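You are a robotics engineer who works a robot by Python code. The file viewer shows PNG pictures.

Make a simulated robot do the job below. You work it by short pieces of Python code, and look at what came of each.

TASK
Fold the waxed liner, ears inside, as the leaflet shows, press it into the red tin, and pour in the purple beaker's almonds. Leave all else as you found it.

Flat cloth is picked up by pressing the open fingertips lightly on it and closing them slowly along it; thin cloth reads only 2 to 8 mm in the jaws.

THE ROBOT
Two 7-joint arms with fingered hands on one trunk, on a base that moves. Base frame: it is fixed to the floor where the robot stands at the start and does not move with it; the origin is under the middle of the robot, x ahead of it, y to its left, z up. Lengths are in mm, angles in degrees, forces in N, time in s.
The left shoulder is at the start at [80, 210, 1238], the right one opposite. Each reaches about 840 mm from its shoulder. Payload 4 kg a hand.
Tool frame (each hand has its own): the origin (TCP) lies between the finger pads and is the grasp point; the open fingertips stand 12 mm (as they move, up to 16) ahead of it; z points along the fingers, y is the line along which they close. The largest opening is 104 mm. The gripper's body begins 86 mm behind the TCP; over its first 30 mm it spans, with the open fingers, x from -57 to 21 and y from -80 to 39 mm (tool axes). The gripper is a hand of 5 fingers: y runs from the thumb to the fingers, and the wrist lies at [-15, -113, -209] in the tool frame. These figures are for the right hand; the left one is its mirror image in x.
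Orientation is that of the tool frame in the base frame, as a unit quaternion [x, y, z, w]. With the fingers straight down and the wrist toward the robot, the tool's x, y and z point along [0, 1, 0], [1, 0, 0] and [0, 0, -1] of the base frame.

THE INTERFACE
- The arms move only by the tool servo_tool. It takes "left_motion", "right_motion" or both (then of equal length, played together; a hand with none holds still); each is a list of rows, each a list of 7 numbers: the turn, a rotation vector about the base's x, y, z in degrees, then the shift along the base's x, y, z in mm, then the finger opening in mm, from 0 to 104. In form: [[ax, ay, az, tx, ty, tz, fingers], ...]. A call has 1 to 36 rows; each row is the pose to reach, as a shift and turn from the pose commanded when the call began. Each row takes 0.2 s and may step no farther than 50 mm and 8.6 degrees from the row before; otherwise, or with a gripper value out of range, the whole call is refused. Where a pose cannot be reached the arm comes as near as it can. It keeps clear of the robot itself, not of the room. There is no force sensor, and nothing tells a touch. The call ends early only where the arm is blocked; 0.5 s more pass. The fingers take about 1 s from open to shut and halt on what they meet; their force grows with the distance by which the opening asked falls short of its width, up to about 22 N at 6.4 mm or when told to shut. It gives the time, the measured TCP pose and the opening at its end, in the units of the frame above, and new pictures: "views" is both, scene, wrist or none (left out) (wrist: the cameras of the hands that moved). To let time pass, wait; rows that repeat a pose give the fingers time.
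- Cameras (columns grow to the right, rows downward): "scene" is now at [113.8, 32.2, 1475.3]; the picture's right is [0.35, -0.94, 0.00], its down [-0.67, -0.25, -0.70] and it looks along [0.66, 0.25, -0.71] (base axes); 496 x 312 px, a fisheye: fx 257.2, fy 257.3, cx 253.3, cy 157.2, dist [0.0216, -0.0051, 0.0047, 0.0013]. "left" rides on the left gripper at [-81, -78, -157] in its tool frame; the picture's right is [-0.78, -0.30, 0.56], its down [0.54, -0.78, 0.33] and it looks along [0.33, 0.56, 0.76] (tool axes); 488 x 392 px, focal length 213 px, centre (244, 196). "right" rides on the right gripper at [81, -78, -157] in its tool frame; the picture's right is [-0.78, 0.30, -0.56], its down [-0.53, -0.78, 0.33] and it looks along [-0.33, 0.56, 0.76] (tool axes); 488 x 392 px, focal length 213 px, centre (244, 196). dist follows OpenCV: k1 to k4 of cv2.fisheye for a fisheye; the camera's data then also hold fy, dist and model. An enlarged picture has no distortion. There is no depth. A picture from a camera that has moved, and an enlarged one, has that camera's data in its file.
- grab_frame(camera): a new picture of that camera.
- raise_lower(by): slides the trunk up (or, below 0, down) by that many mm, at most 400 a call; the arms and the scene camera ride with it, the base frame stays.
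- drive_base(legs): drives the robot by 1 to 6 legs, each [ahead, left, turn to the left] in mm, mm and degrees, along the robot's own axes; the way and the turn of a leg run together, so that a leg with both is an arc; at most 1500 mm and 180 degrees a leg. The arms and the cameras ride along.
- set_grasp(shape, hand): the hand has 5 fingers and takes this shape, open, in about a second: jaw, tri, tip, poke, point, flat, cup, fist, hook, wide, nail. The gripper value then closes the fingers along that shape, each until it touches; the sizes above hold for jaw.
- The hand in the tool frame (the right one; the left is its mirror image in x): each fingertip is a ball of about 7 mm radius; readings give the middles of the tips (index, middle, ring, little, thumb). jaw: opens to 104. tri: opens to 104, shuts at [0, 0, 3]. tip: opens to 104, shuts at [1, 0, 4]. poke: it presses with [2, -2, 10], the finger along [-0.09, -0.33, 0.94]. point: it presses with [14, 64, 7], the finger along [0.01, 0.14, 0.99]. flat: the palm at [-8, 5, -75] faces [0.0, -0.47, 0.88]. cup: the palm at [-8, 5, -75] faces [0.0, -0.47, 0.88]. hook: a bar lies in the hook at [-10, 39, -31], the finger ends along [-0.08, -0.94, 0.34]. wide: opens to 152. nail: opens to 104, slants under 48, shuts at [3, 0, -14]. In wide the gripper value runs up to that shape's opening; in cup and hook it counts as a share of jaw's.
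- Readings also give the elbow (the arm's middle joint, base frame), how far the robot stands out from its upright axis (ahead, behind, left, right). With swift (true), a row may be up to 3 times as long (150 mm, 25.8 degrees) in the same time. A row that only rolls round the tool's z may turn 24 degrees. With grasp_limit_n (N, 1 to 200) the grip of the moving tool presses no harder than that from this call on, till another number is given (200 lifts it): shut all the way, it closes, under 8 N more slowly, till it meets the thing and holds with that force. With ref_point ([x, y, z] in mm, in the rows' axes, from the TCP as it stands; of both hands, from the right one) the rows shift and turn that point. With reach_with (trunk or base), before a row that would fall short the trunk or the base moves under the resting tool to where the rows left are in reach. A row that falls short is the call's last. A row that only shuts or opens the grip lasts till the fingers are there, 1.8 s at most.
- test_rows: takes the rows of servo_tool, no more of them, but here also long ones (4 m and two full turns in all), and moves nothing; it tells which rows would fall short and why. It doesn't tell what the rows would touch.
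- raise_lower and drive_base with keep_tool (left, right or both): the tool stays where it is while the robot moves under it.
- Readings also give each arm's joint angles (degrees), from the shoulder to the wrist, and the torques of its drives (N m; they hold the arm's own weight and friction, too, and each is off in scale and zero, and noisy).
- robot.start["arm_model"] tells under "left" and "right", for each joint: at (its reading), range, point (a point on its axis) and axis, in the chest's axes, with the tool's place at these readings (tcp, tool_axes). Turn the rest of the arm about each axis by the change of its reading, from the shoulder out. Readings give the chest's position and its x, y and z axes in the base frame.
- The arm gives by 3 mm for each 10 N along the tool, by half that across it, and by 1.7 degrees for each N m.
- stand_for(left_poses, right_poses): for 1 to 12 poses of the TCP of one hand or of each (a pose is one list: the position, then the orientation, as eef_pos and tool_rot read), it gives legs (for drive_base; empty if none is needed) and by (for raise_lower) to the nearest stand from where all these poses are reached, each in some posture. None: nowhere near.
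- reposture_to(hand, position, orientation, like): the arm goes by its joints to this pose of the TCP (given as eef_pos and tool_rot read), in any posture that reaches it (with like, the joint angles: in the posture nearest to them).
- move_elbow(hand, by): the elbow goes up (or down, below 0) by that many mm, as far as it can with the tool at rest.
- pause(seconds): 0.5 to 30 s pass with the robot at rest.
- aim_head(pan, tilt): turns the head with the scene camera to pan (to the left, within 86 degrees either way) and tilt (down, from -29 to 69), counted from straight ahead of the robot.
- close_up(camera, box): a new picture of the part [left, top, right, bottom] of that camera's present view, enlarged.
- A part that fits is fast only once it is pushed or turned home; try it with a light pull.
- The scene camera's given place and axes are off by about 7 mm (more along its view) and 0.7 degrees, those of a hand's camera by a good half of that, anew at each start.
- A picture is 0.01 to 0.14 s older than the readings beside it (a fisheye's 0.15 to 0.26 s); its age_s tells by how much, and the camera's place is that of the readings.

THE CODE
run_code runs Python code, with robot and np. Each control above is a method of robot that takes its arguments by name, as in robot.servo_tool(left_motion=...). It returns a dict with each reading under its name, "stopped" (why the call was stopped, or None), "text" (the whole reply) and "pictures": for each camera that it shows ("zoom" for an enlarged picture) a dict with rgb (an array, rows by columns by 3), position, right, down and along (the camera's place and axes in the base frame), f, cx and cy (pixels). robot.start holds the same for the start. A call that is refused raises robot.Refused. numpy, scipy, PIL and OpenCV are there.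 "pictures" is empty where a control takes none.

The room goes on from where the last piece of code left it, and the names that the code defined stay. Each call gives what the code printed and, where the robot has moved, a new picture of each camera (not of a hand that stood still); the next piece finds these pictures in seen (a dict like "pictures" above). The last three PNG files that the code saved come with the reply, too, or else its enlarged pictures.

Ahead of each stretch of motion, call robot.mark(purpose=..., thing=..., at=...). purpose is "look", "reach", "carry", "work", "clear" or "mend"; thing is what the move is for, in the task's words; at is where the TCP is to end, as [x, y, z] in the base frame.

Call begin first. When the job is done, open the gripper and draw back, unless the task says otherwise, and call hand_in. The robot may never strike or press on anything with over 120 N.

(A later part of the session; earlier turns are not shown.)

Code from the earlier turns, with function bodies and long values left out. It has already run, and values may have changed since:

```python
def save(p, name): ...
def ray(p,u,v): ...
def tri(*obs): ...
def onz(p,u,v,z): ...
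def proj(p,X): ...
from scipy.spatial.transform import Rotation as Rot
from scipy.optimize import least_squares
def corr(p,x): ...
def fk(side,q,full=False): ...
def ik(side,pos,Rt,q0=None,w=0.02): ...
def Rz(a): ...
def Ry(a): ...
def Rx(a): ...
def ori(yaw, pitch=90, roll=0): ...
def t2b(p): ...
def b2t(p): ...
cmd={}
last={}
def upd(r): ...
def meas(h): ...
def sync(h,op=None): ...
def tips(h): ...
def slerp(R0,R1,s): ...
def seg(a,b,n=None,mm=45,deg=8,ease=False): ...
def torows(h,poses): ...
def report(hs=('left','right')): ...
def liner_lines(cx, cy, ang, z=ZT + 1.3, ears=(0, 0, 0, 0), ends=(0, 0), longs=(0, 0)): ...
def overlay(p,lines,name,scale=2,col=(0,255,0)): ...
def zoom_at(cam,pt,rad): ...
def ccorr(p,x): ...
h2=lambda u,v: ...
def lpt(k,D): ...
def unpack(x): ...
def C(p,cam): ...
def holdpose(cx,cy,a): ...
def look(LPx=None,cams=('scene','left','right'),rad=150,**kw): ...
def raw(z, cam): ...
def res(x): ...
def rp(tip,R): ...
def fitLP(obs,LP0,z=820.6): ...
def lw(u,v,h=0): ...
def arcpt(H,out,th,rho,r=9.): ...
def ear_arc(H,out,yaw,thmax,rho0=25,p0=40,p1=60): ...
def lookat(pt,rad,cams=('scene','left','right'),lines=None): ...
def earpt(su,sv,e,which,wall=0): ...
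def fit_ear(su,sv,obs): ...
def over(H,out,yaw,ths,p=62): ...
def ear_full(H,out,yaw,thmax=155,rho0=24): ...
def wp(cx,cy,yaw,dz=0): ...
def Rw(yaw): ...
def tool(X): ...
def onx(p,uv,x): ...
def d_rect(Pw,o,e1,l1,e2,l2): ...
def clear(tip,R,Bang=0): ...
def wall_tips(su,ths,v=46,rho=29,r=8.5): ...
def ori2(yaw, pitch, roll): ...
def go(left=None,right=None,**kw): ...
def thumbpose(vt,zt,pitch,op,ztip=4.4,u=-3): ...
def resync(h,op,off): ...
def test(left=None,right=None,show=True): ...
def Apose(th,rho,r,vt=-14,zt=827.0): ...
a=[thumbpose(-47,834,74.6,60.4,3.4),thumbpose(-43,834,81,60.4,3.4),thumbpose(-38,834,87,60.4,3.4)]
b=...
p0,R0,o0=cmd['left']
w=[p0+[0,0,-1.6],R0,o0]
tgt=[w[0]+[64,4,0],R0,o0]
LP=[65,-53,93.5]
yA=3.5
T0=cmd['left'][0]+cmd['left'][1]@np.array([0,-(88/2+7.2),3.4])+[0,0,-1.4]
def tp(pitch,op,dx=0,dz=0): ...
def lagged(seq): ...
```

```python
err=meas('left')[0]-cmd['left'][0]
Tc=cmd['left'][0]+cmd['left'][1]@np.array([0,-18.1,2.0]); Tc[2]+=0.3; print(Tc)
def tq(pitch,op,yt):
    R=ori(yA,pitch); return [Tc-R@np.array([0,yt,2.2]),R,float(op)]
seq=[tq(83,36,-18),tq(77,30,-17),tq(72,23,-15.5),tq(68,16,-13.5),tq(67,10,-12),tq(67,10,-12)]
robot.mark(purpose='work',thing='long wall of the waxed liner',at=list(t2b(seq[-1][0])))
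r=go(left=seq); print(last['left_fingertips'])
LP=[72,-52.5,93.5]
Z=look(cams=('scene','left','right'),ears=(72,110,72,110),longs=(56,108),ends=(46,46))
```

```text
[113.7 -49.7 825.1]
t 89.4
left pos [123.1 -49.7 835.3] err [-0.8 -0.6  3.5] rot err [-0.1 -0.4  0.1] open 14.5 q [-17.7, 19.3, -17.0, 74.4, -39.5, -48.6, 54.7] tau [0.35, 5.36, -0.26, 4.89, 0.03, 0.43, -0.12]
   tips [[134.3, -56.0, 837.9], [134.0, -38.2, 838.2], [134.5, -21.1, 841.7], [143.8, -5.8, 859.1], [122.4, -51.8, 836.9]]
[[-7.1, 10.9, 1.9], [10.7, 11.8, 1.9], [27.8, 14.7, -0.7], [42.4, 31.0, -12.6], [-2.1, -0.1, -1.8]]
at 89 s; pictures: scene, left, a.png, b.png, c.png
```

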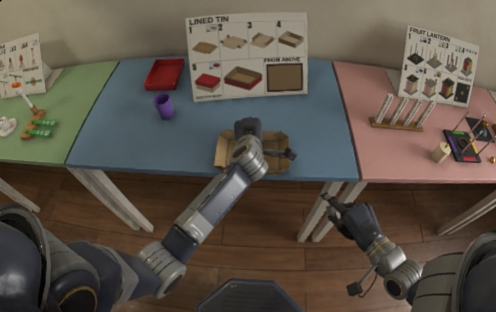

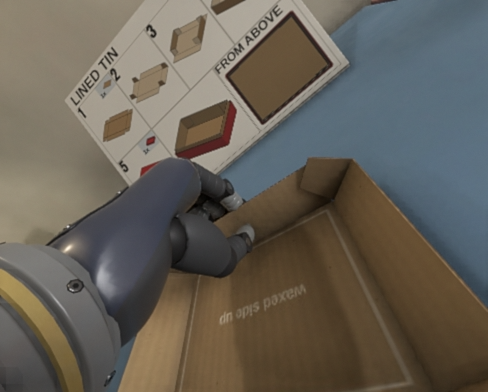

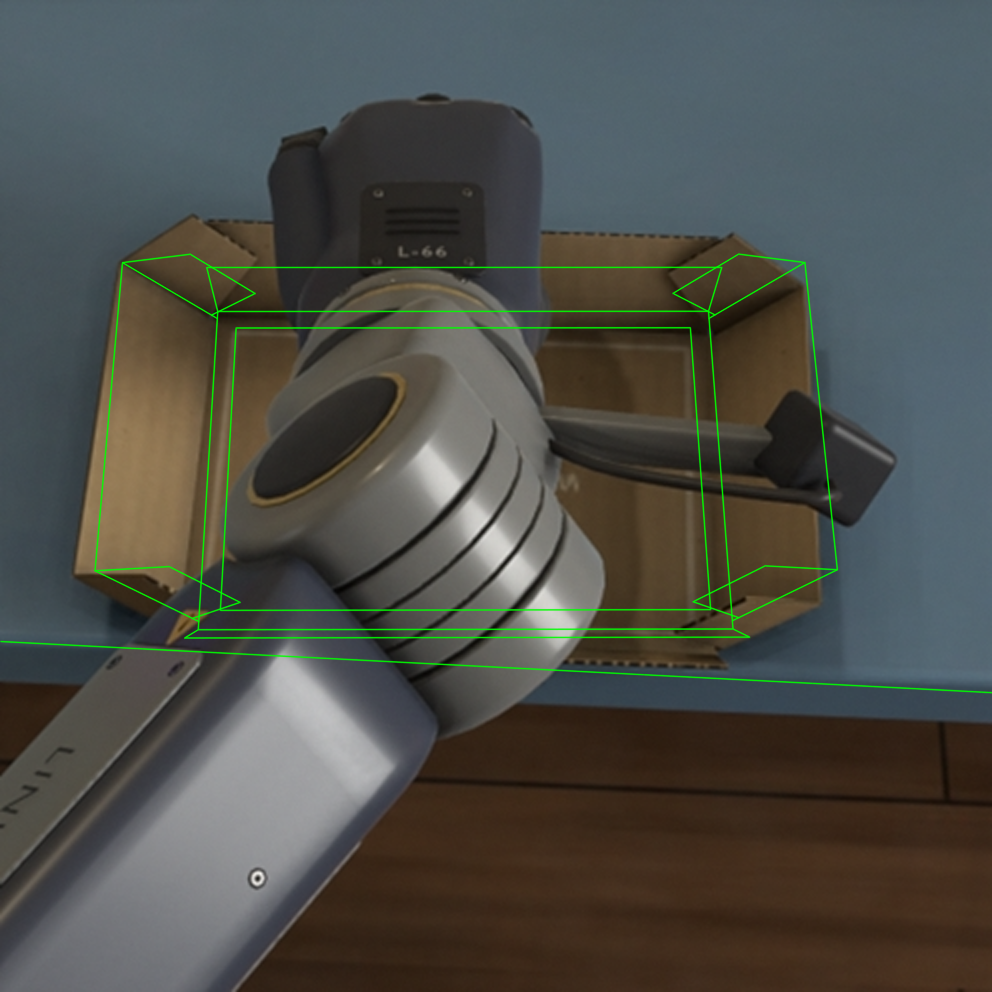

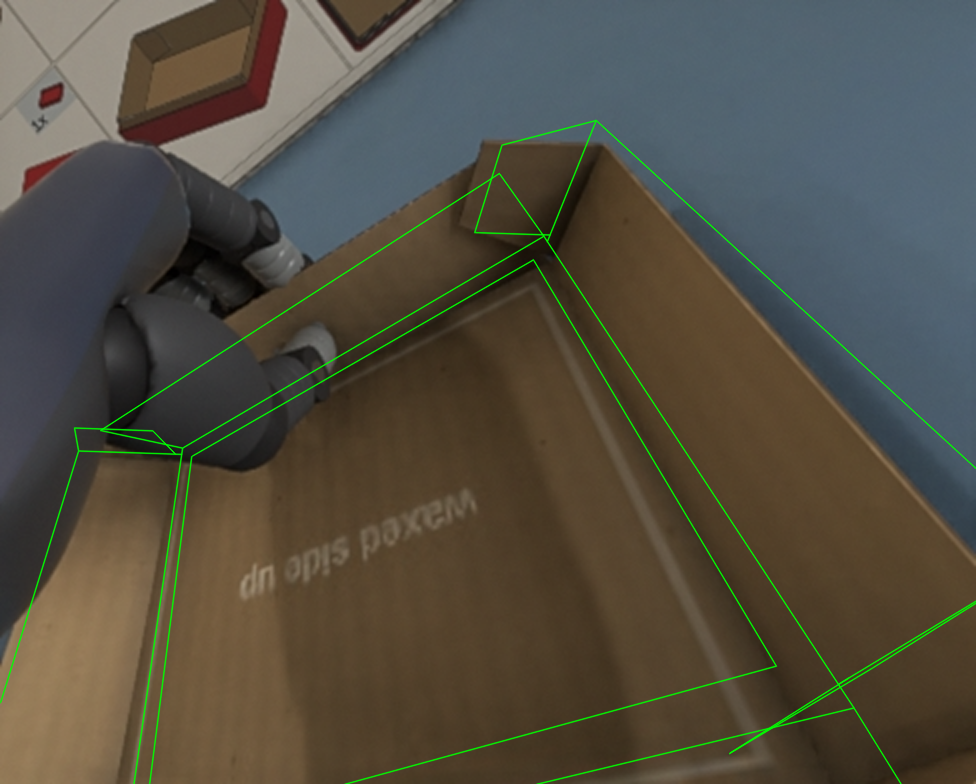

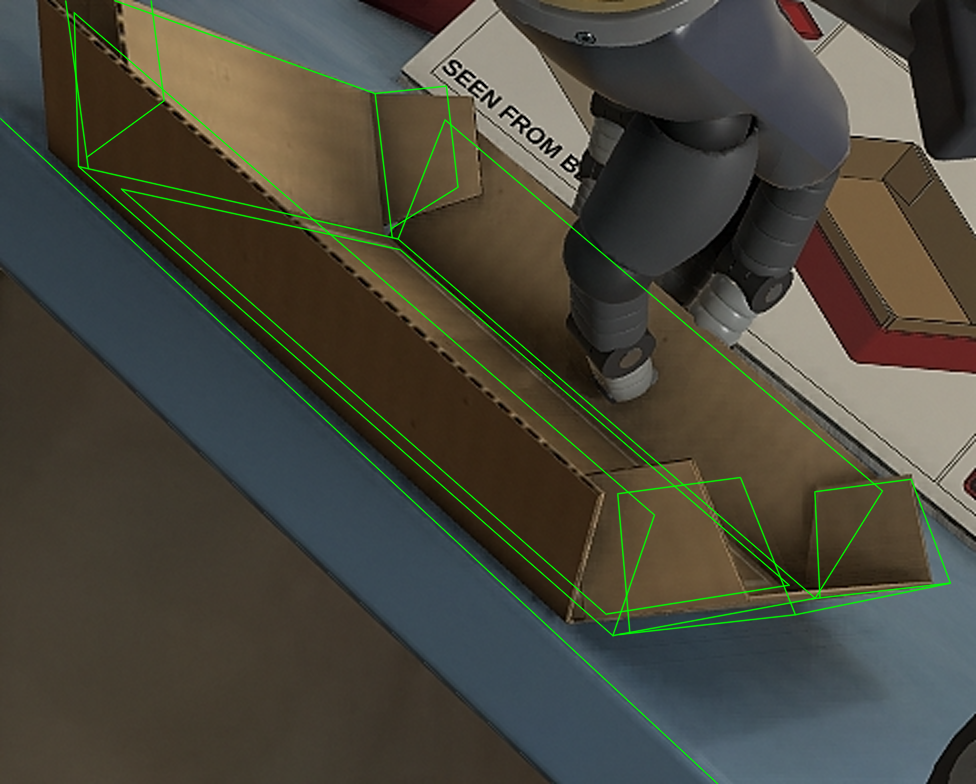

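```python
p0,R0,_=cmd['left']
r=go(left=[[p0+[0,0,2.5],R0,0.]]*2); print(last['left_fingertips'])
LP=[66,-50,91.5]
Z=look(cams=('scene','left','right'),ears=(72,100,72,100),longs=(56,100),ends=(46,46))
```

```text
t 90.0
left pos [122.7 -48.7 836. ] err [-1.2  0.3  1.7] rot err [-0.  -0.2  0.2] open 13.3 q [-17.7, 19.3, -17.0, 74.7, -39.3, -48.8, 54.3] tau [0.35, 6.57, -0.15, 5.67, -0.13, 0.46, -0.12]
   tips [[134.0, -54.8, 837.1], [134.8, -37.9, 837.7], [135.4, -20.9, 841.9], [142.7, -4.4, 859.0], [122.1, -50.9, 837.6]]
[[-6.8, 10.4, 3.3], [10.0, 12.4, 3.4], [27.0, 15.6, 0.2], [42.9, 30.0, -12.2], [-2.1, -0.1, -1.8]]
at 90 s; pictures: scene, a.png, b.png, c.png
```

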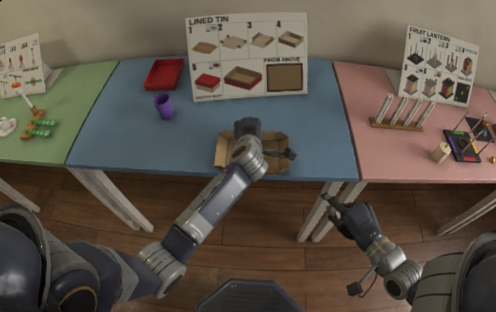

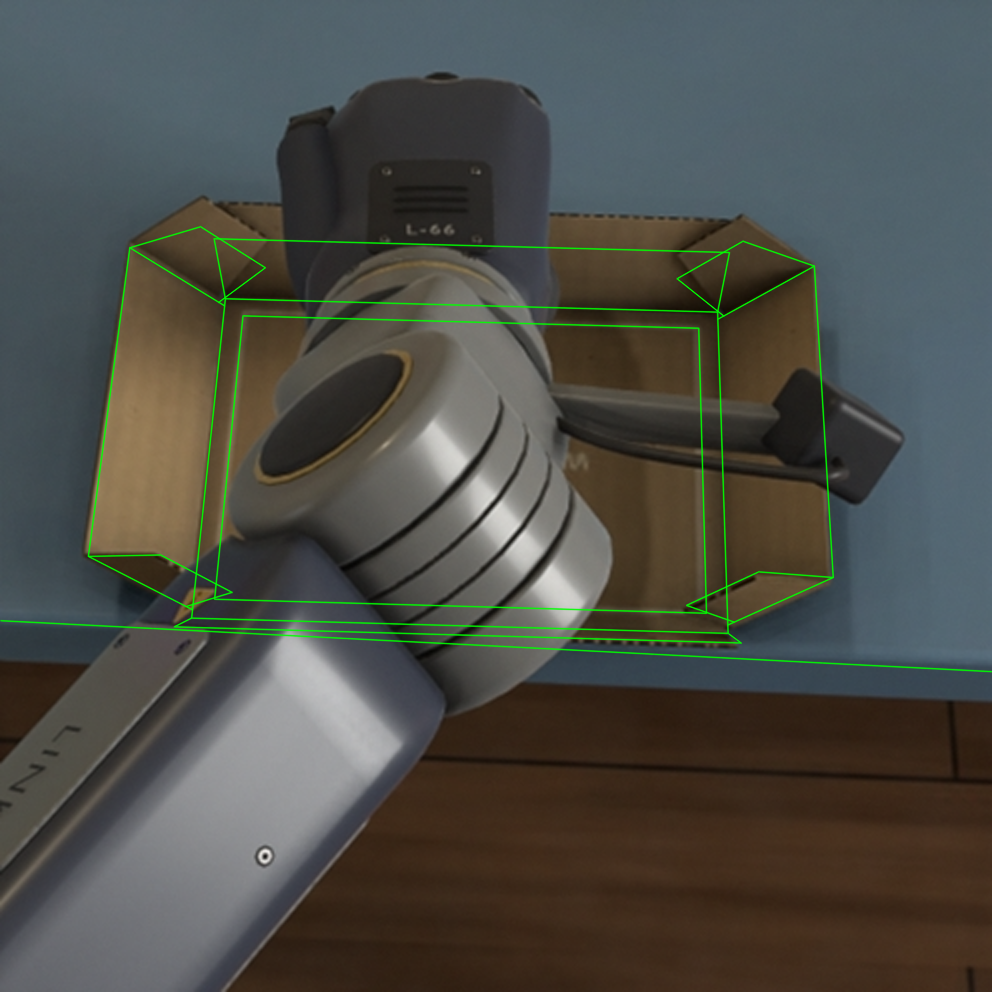

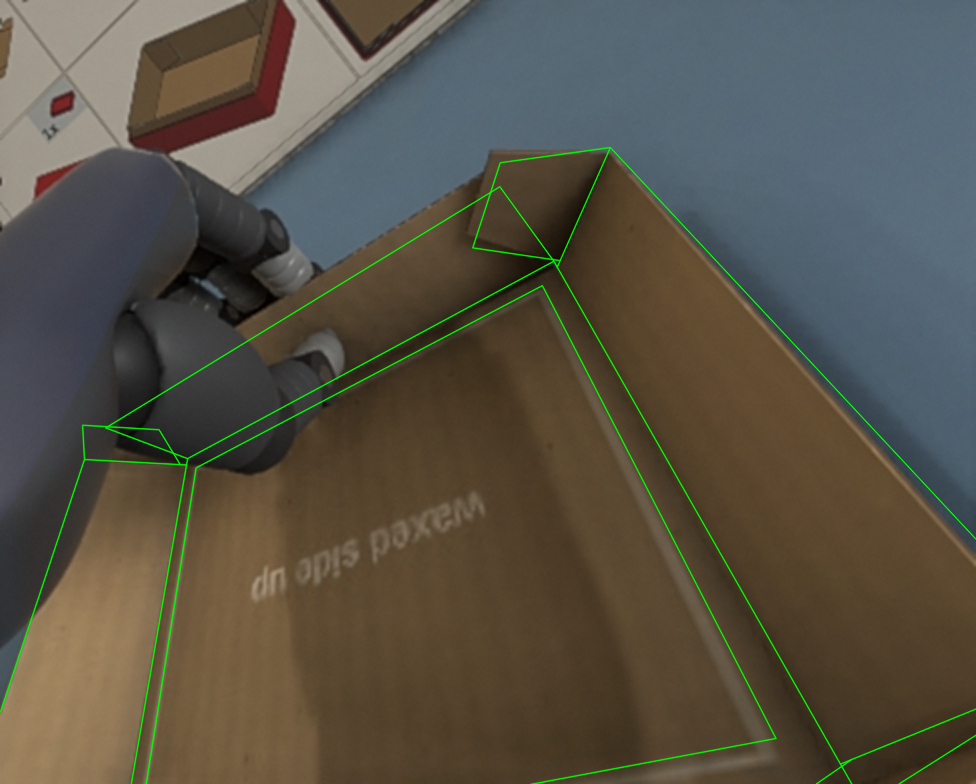

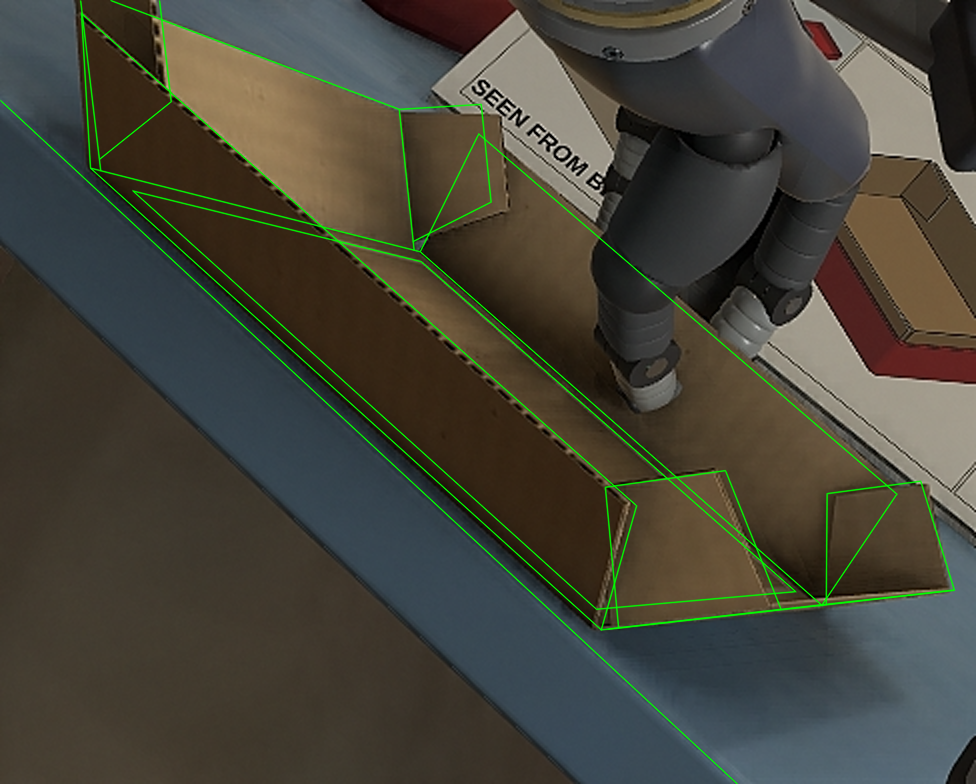

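```python
Hh=lw(0,-60.4,-0.6); ax=Rz(LP[2])[:,0]
def about(pose,P,axis,ang,sh=(0,0,0),op=None):
    Q=Rot.from_rotvec(np.array(axis)*np.radians(ang)).as_matrix()
    return [Q@(pose[0]-P)+P+np.array(sh),Q@pose[1],pose[2] if op is None else op]
c0=list(cmd['left'])
seq=[about(c0,Hh,ax,-a,(0,0,0.08*a)) for a in (6,12,17)]
print(seq[-1][1][:,2]*10)
assert test(left=seq)
robot.mark(purpose='work',thing='long wall of the waxed liner',at=list(t2b(seq[-1][0])))
r=go(left=seq); print(last['left_fingertips'])
Z=look(cams=('scene','left','right'),ears=(72,100,72,100),longs=(56,100),ends=(46,46))
```

```text
[ 6.4  0.3 -7.7]
every row is in reach
t 91.2
left pos [118.3 -49.3 835.1] err [-1.5 -0.1  0.8] rot err [ 0.1 -0.1  0.1] open 11.0 q [-18.4, 12.5, -19.1, 70.8, -74.6, -39.6, 86.5] tau [0.17, 5.56, -0.34, 6.12, -0.4, -0.06, -0.03]
   tips [[128.0, -53.8, 839.4], [128.1, -38.0, 839.5], [126.0, -21.8, 844.6], [129.4, -4.7, 862.3], [116.9, -50.6, 836.2]]
[[-5.1, 10.0, 2.8], [10.7, 10.9, 3.3], [26.9, 13.4, -1.4], [43.6, 28.3, -12.2], [-1.2, -0.4, -1.8]]
at 91 s; pictures: scene, left, a.png, b.png, c.png
```

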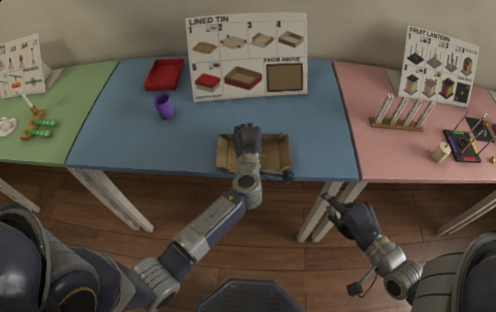

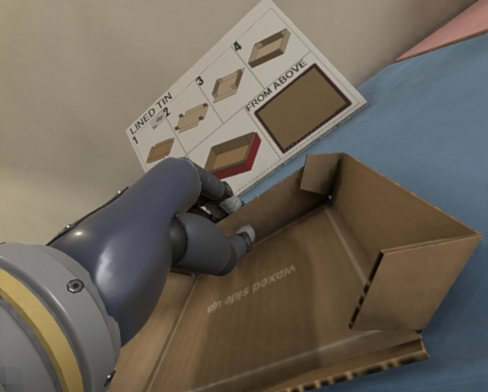

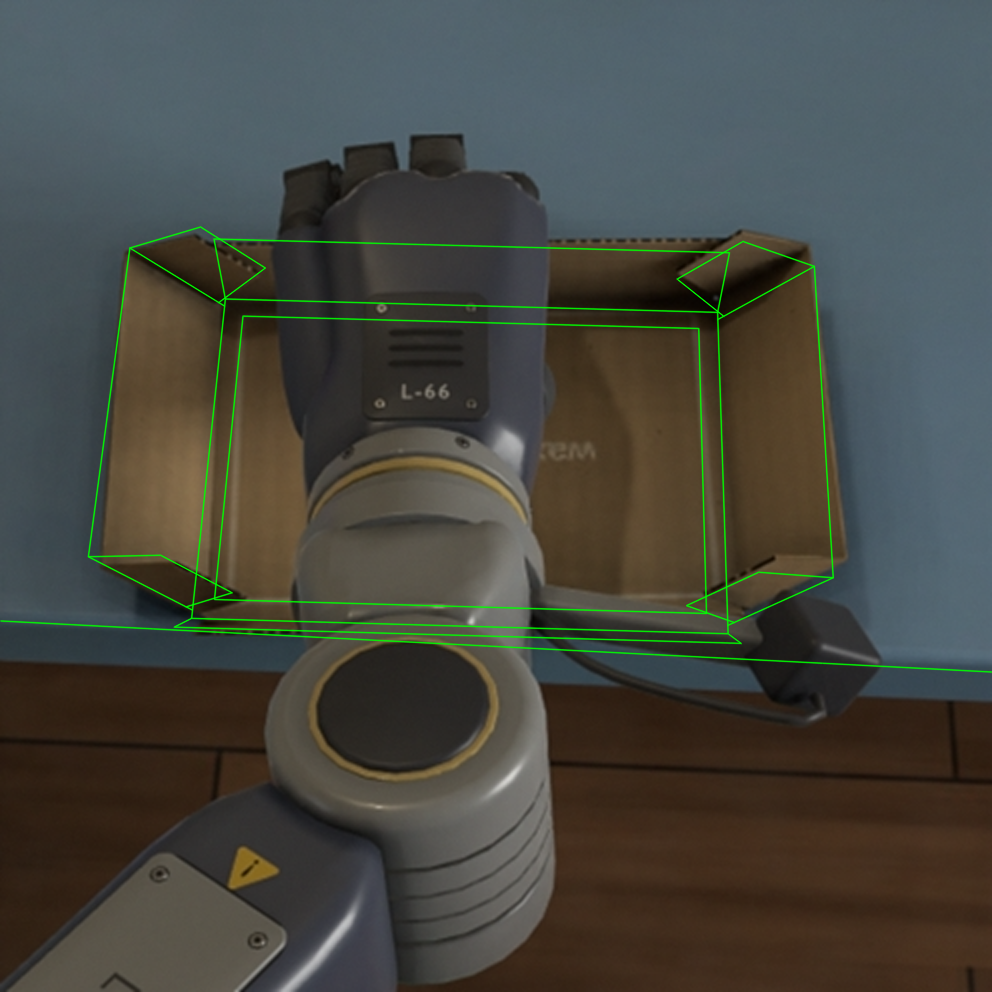

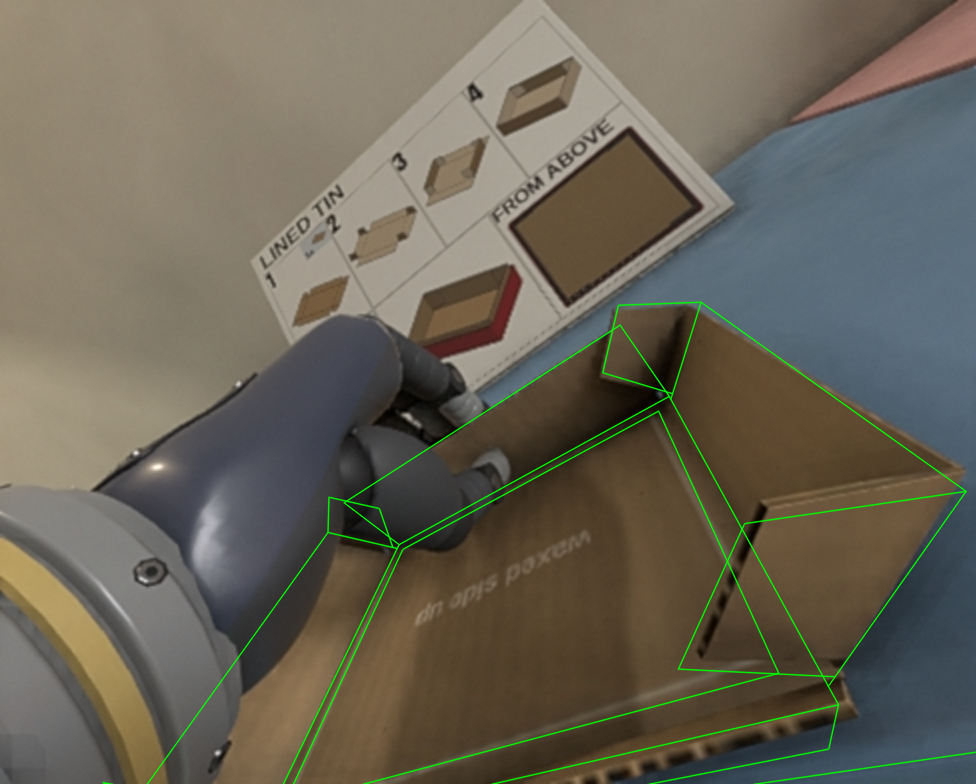

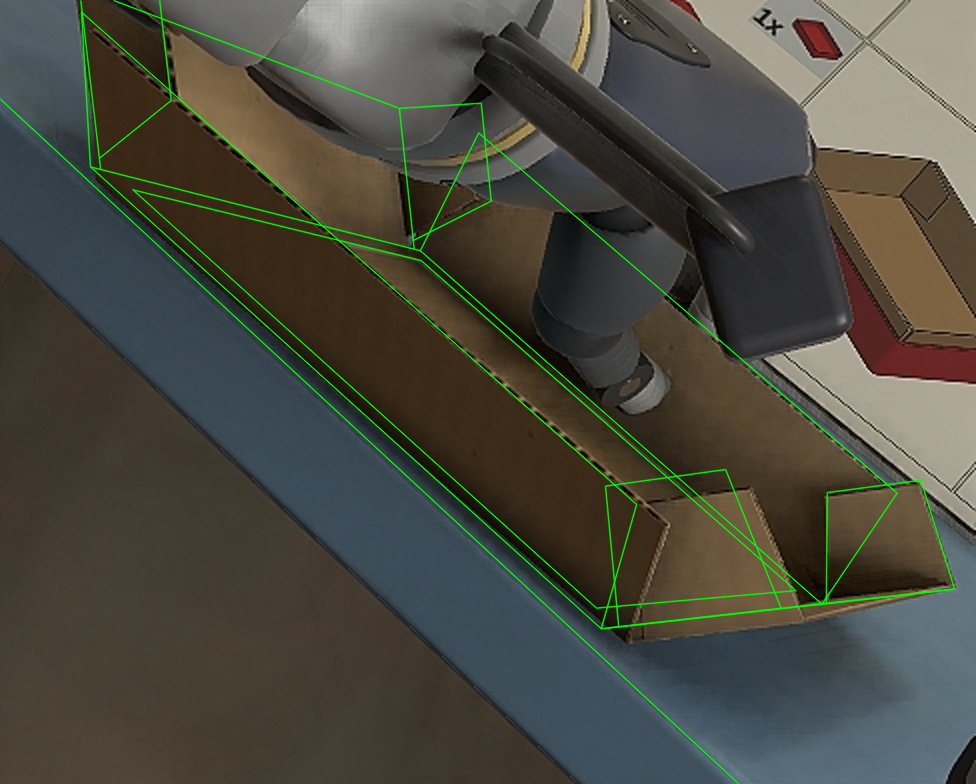

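```python
LP=[67,-51,93.3]; Hh=lw(0,-60.4,-0.6); ax=Rz(LP[2])[:,0]
c0=list(cmd['left'])
seq=[about(c0,Hh,ax,a,(0,0,z)) for a,z in ((7,0),(15,0),(23,0),(31,0.5),(39,1),(47,2),(53,7),(56,16),(57,26))]
assert test(left=seq)
robot.mark(purpose='carry',thing='waxed liner',at=list(t2b(seq[-1][0])))
r=go(left=seq); print(last['left_fingertips'])
Z={}
for cam,nm in zip(('scene','left','right'),('a.png','b.png','c.png')):
    Z[cam]=C(zoom_at(cam,[LP[0],LP[1],850],150),cam); overlay(Z[cam],liner_lines(*LP,z=846,ears=(72,72,72,72),longs=(56,45),ends=(46,46)),nm)
```

```text
every row is in reach
t 93.4
left pos [133.5 -49.5 860.7] err [-1.7 -1.1  0.6] rot err [ 0.1  0.  -0.2] open 9.2 q [-17.2, 49.3, -7.7, 50.4, -3.0, -81.5, 26.8] tau [0.28, 12.13, -0.37, 6.53, -0.09, 0.52, -0.01]
   tips [[142.6, -54.0, 855.1], [141.7, -37.7, 856.3], [142.5, -20.7, 858.8], [155.0, -4.8, 865.0], [133.8, -50.6, 862.5]]
[[-5.1, 10.0, 2.8], [11.2, 9.8, 1.6], [28.1, 10.9, -1.4], [43.2, 21.9, -11.3], [-1.2, -0.4, -1.8]]
at 93 s; pictures: scene, left, a.png, b.png, c.png
```

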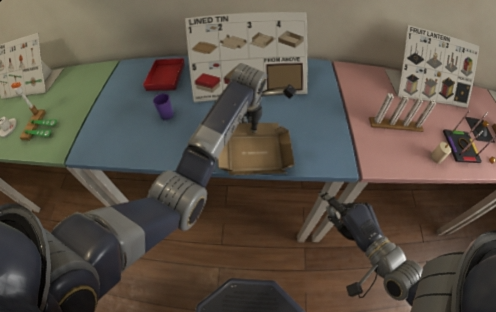

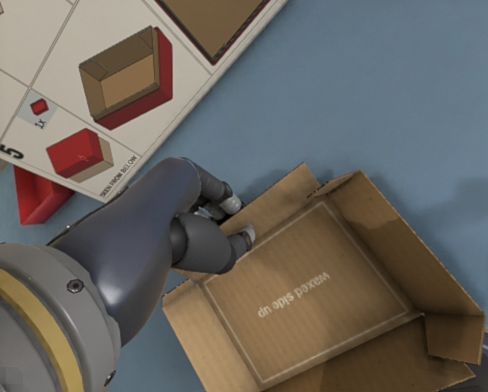

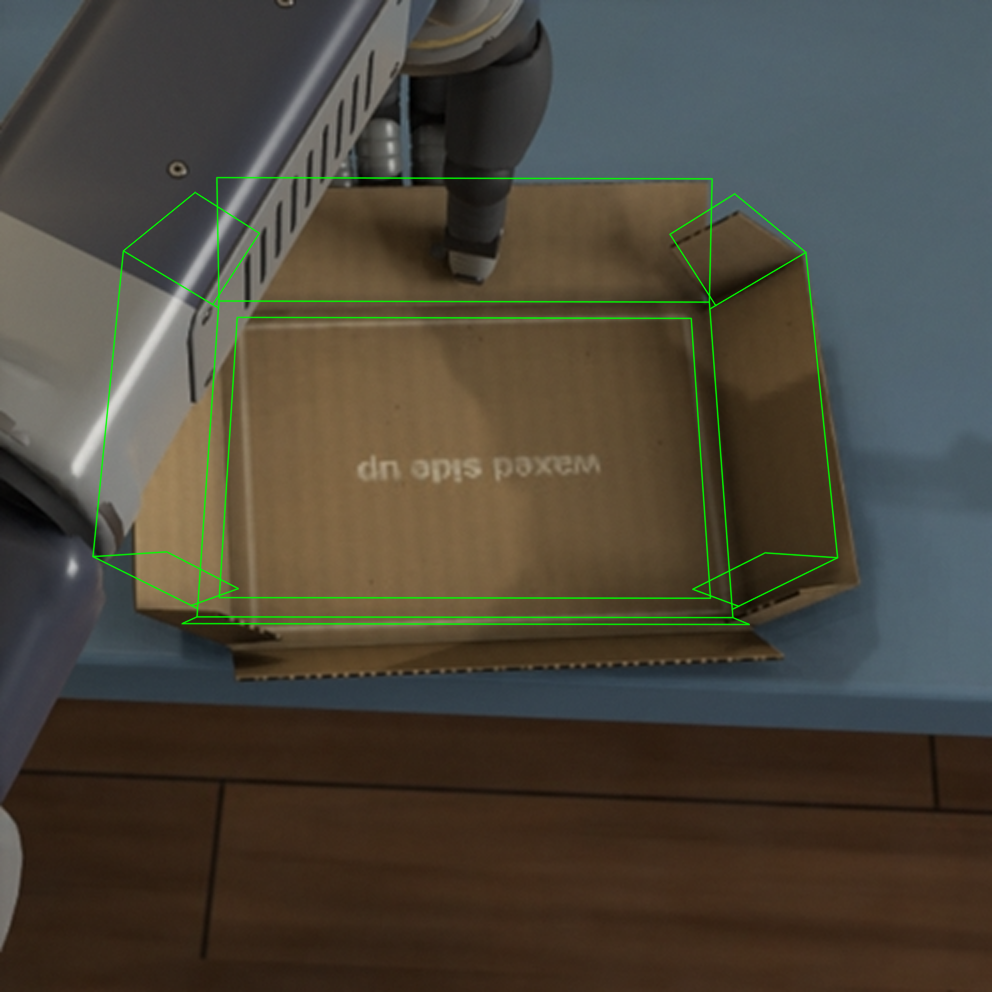

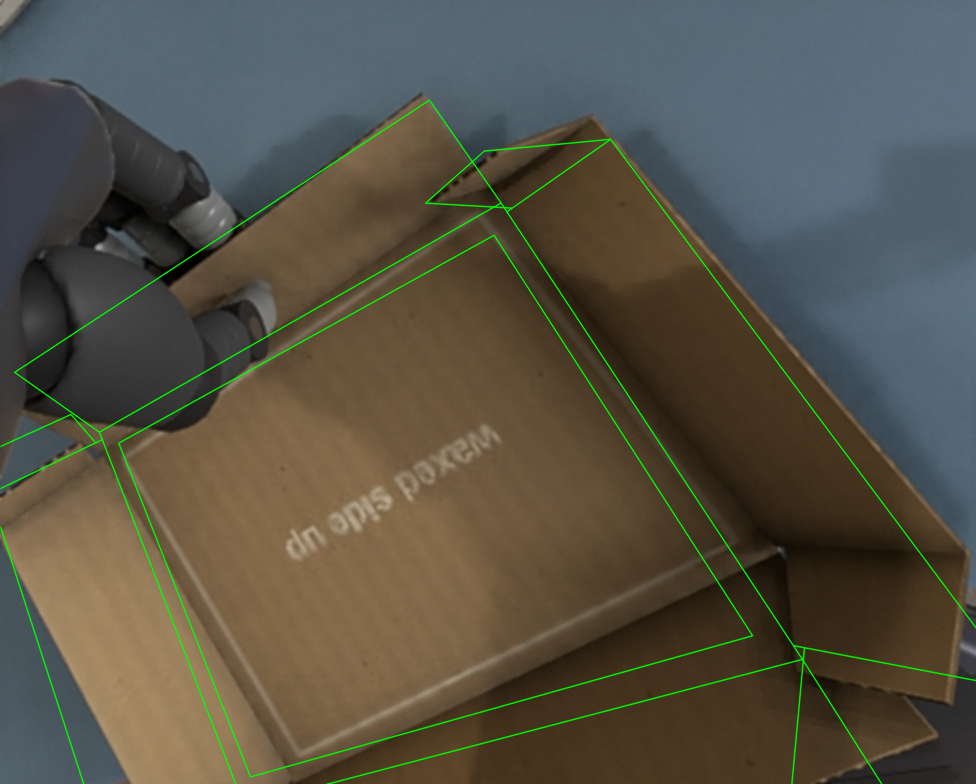

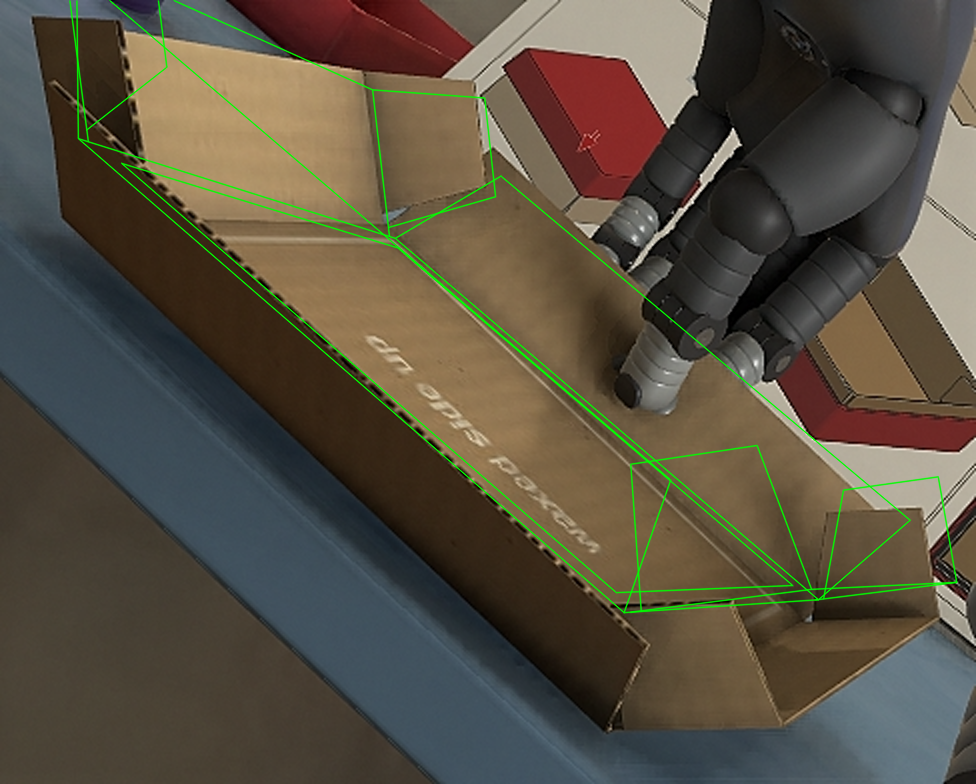

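```python
def lloc(k,ang):
    # k=(kind,su,sv): p printed corner, h hinge corner, L long wall top corner, E end wall top corner
    kind,su,sv=k
    if kind=='p': return np.array([su*73.7,sv*53.8,0])
    if kind=='h': return np.array([su*80.3,sv*60.9,-1])
    if kind=='L':
        a=np.radians(ang[0] if sv>0 else ang[1]); return np.array([su*80.3,sv*(60.6+40*np.cos(a)),40*np.sin(a)-.3])
    if kind=='E':
        a=np.radians(ang[2] if su>0 else ang[3]); return np.array([su*(80.6+40*np.cos(a)),sv*58.3,40*np.sin(a)-.3])
def lR(x): return Rz(x[3])@Rx(x[4])@Ry(x[5])
def fit6(obs,x0,ang0=(56,45,46,46),wa=0.15):
    def f(x):
        r=[]
        for p,d in obs:
            for k,uv in d.items(): r+=list(proj(p,t2b(lR(x)@lloc(k,x[6:])+x[:3]))-h2(*uv))
        return np.r_[r,(x[6:]-ang0)*wa]
    s=least_squares(f,np.r_[x0,ang0]); print('pose',s.x[:6],'walls B,A,+u,-u',s.x[6:],'rms',np.sqrt(np.mean(s.fun**2)).round(2)); return s.x
def lines6(x,ears=(73,73,73,73)):
    return [np.array([lR(x)@q+x[:3] for q in l]) for l in liner_lines(0,0,0,z=0,ears=ears,longs=x[6:8],ends=x[8:10])]
X6=fit6([(Z['scene'],{('p',-1,-1):(686,317),('p',1,-1):(244,328),('p',1,1):(253,630),('L',1,1):(237,680),('L',-1,1):(783,657),('L',-1,-1):(711,184),('E',-1,1):(859,582),('E',1,1):(135,609)}),
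 (Z['left'],{('p',-1,-1):(483,218),('p',1,-1):(126,459),('p',1,1):(300,753),('p',-1,1):(735,541),('L',-1,-1):(422,95),('L',-1,1):(937,735),('E',-1,-1):(594,116),('E',-1,1):(968,552)}),
 (Z['right'],{('L',-1,1):(647,647),('L',1,1):(53,83),('h',-1,1):(610,730),('h',1,1):(63,217),('E',-1,1):(783,723),('E',1,1):(35,17),('E',1,-1):(364,71),('E',-1,-1):(937,616)})],[67,-51,835,93,-10,0])
for su in (1,-1):
    for sv in (1,-1): print(su,sv,lR(X6)@lloc(('h',su,sv),X6[6:])+X6[:3])
for cam,nm in zip(('scene','left','right'),('a.png','b.png','c.png')): overlay(Z[cam],lines6(X6),nm)
```

```text
pose [ 69.4 -55.7 834.6  98.   -7.7  -4.4] walls B,A,+u,-u [55.4 47.6 45.6 47.5] rms 1.09
1 1 [ -2.1  15.2 831.5]
1 -1 [117.4  31.9 847.9]
-1 1 [  21.7 -143.1  819.3]
-1 -1 [ 141.2 -126.4  835.7]
at 93 s; pictures: a.png, b.png, c.png
```

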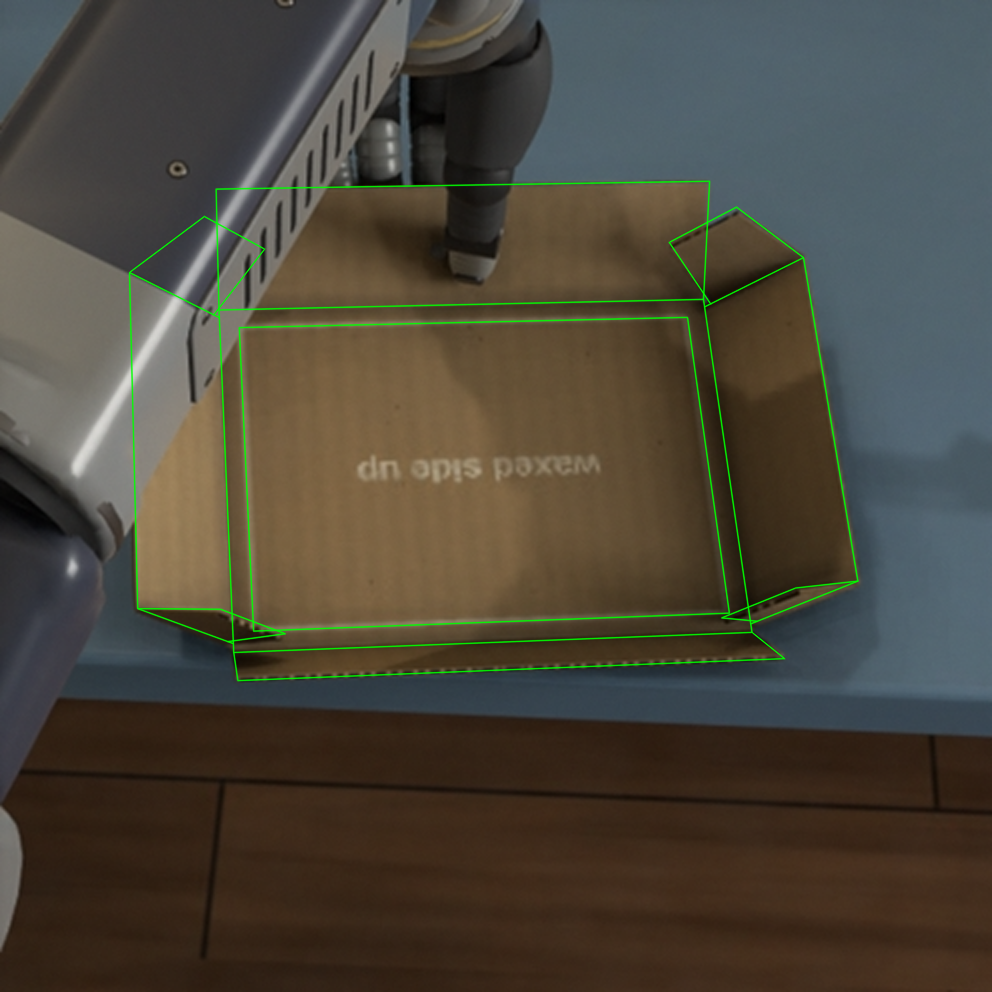

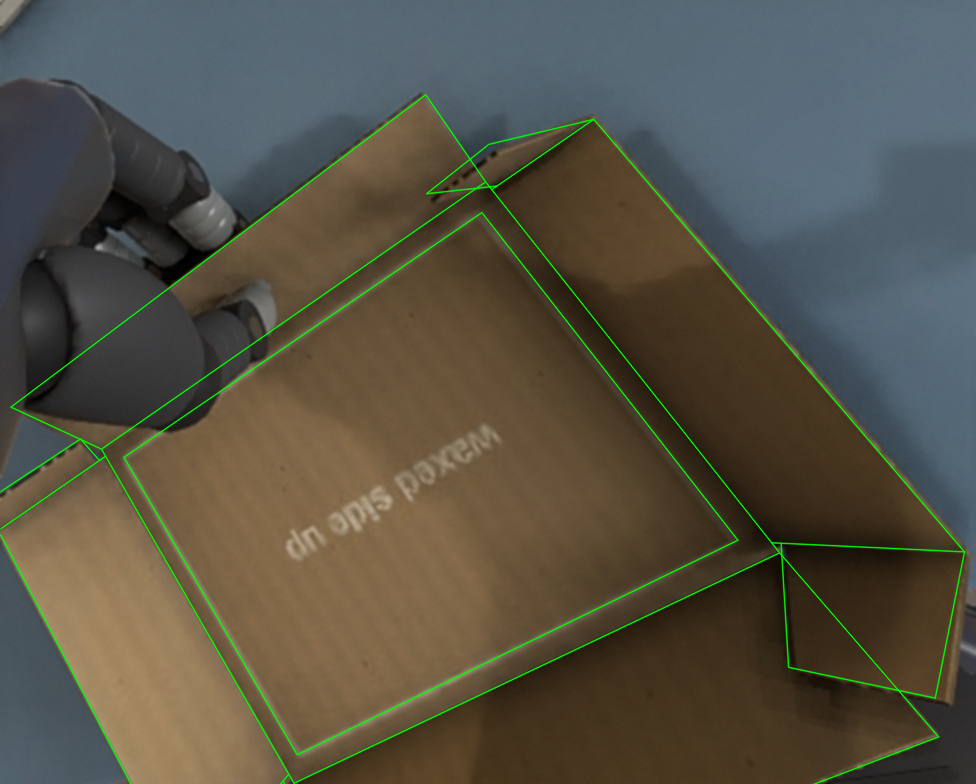

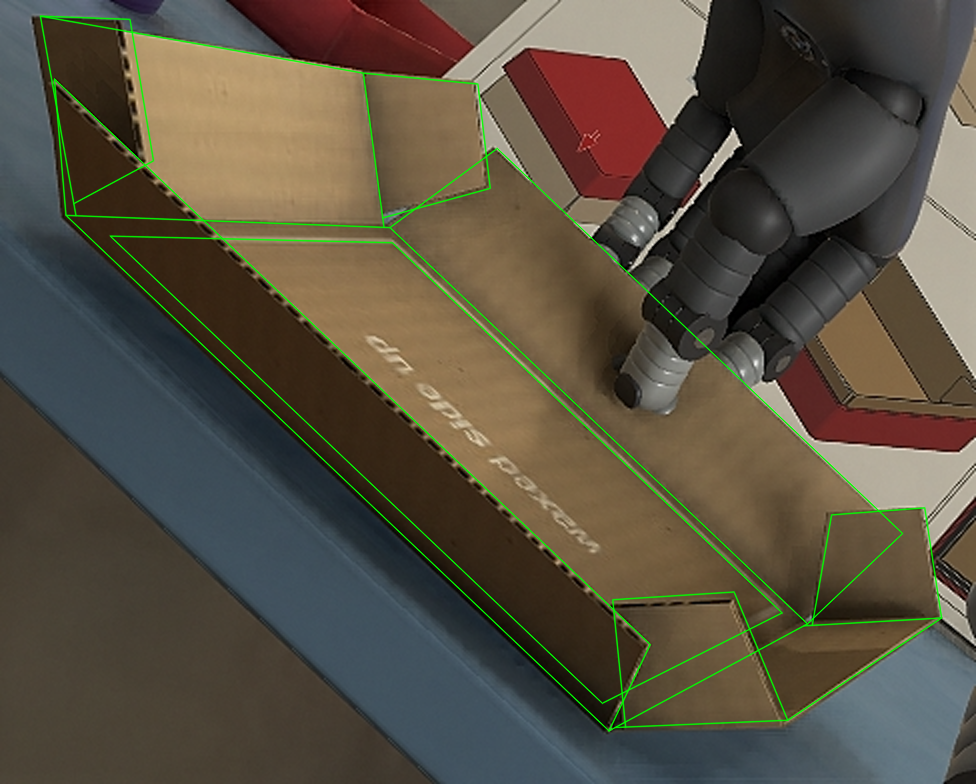

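```python
pm,Rm=meas('left'); offL=pm-cmd['left'][0]
def inhand(x):
    pm,Rm=meas('left'); return Rm.T@(x[:3]-pm), Rm.T@lR(x)
LH=inhand(X6)
def carry(pos,yaw,rx=0,ry=0,op=0.):
    RL=Rz(yaw)@Rx(rx)@Ry(ry); R=RL@LH[1].T; return [np.array(pos,float)-R@LH[0]-offL,R,op]
t1=carry([55,-40,890],106,rx=3)
seq=[[cmd['left'][0]+[0,0,8],cmd['left'][1],0.]]; seq+=seg(seq[0],t1,n=4,ease=True)
assert test(left=seq)
robot.mark(purpose='carry',thing='waxed liner',at=list(t2b(t1[0])))
r=go(left=seq); print(last['left_fingertips'])
def predict():
    pm,Rm=meas('left'); e=Rot.from_matrix(Rm@LH[1]).as_euler('ZXY',degrees=True); return np.r_[pm+Rm@LH[0],e,X6[6:]]
def look6(x,cams=('scene','left','right'),rad=150,extra=[]):
    Z={}
    for cam,nm in zip(cams,('a.png','b.png','c.png')):
        Z[cam]=C(zoom_at(cam,x[:3]+[0,0,12],rad),cam); overlay(Z[cam],lines6(x)+extra,nm)
    return Z
xp=predict(); print(xp); Z=look6(xp)
```

```text
every row is in reach
t 95.6
left pos [121.1 -21.8 903.1] err [-1.4 -0.4 -0.2] rot err [ 0.2 -0.2 -0. ] open 7.2 q [-13.6, 53.5, -2.1, 51.6, 1.8, -93.9, 27.7] tau [0.43, 12.5, -0.27, 5.96, 0.17, 0.43, -0.06]
   tips [[129.4, -25.8, 897.3], [125.5, -10.7, 896.4], [124.3, 5.9, 897.8], [127.1, 23.3, 905.7], [121.6, -23.4, 903.0]]
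[[-5.1, 9.3, 2.3], [10.5, 8.5, 2.1], [26.8, 9.2, -1.5], [42.4, 10.6, -12.7], [-1.7, 0.2, 0.2]]
[ 55.3 -39.2 889.  106.    2.8  -0.2  55.4  47.6  45.6  47.5]
at 96 s; pictures: scene, left, a.png, b.png, c.png
```

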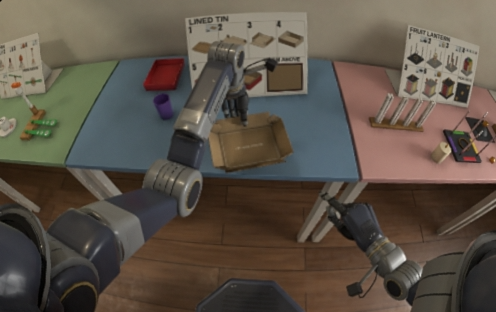

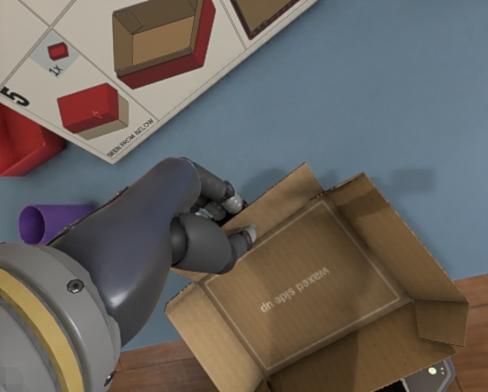

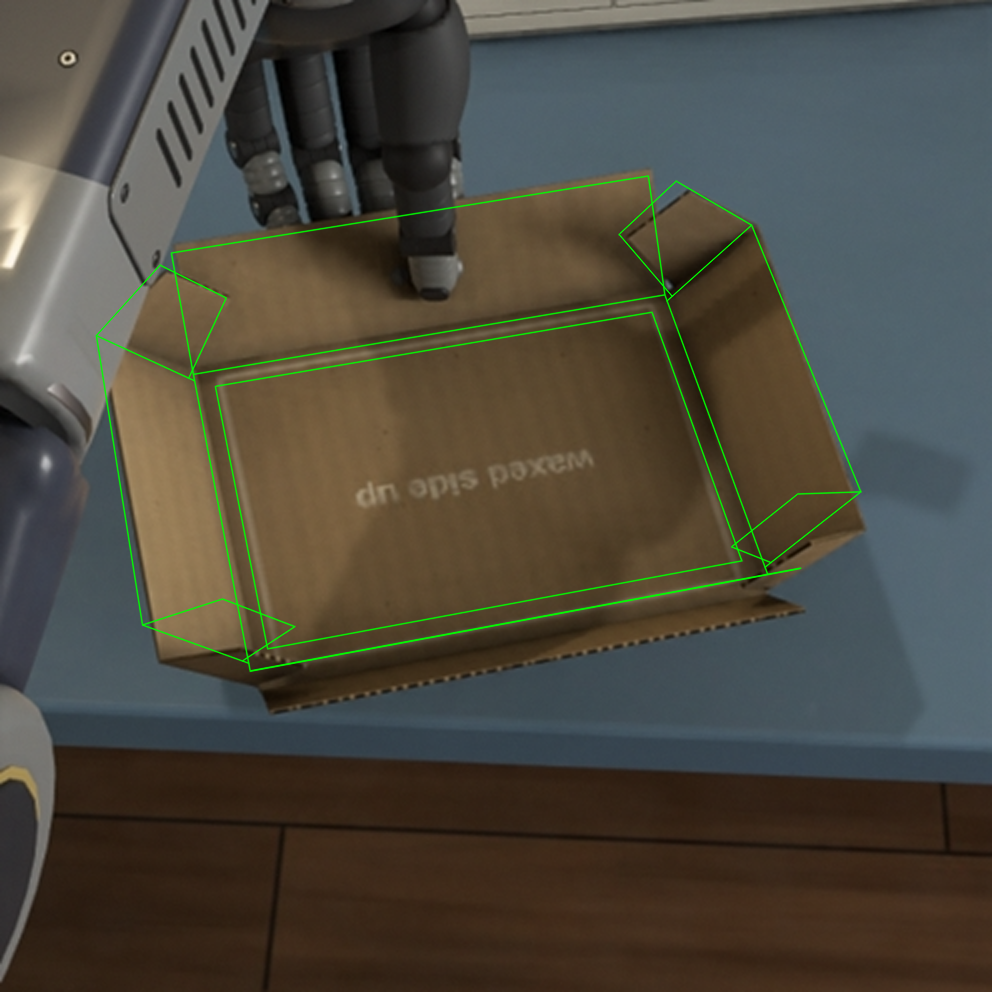

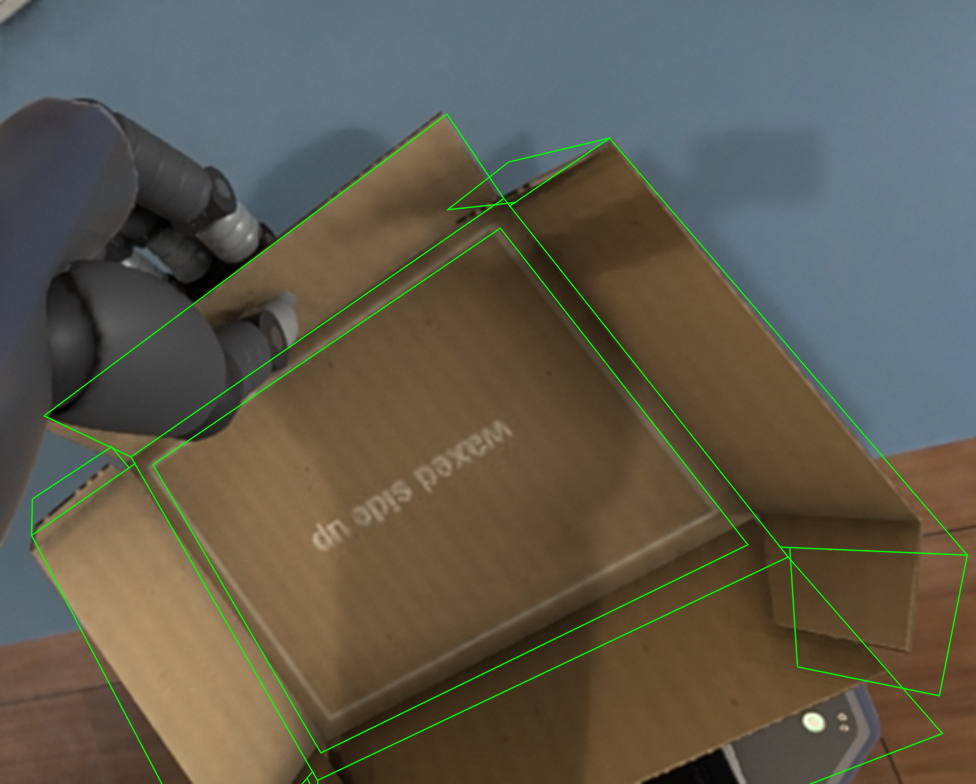

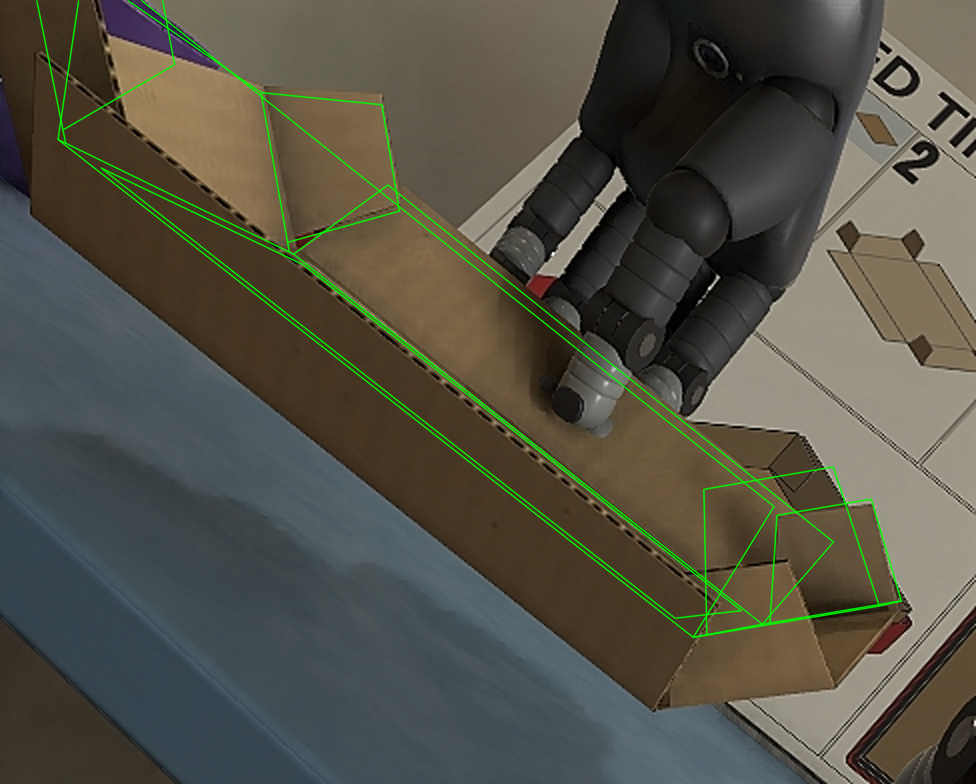

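```python
X6=fit6([(Z['scene'],{('p',-1,-1):(655,304),('p',1,-1):(220,380),('L',1,1):(273,713),('L',-1,1):(805,610),('L',-1,-1):(650,169),('E',-1,1):(864,530),('E',1,1):(160,661),('E',-1,-1):(754,226)}),
 (Z['left'],{('p',-1,-1):(495,223),('p',1,-1):(148,470),('p',1,1):(331,718),('p',-1,1):(714,510),('L',-1,-1):(443,113),('L',-1,1):(884,676),('E',-1,-1):(608,142),('E',-1,1):(920,520),('E',1,-1):(31,549)}),
 (Z['right'],{('L',-1,1):(718,607),('L',1,1):(39,52),('h',-1,1):(654,711),('h',1,1):(30,214),('E',-1,1):(835,688),('E',1,-1):(265,87)})],X6[:6]+[-14,16,50,8,0,4])
LH=inhand(X6)
tinc=np.array([385,315,850.])
Zt={}
for cam,nm in zip(('scene','left'),('a.png','b.png')):
    Zt[cam]=C(zoom_at(cam,tinc,130),cam); overlay(Zt[cam],[],nm)
```

```text
pose [ 57.1 -39.8 881.6 106.7  -5.8  -1.2] walls B,A,+u,-u [55.7 42.9 46.8 47.7] rms 1.83
at 96 s; pictures: a.png, b.png
```

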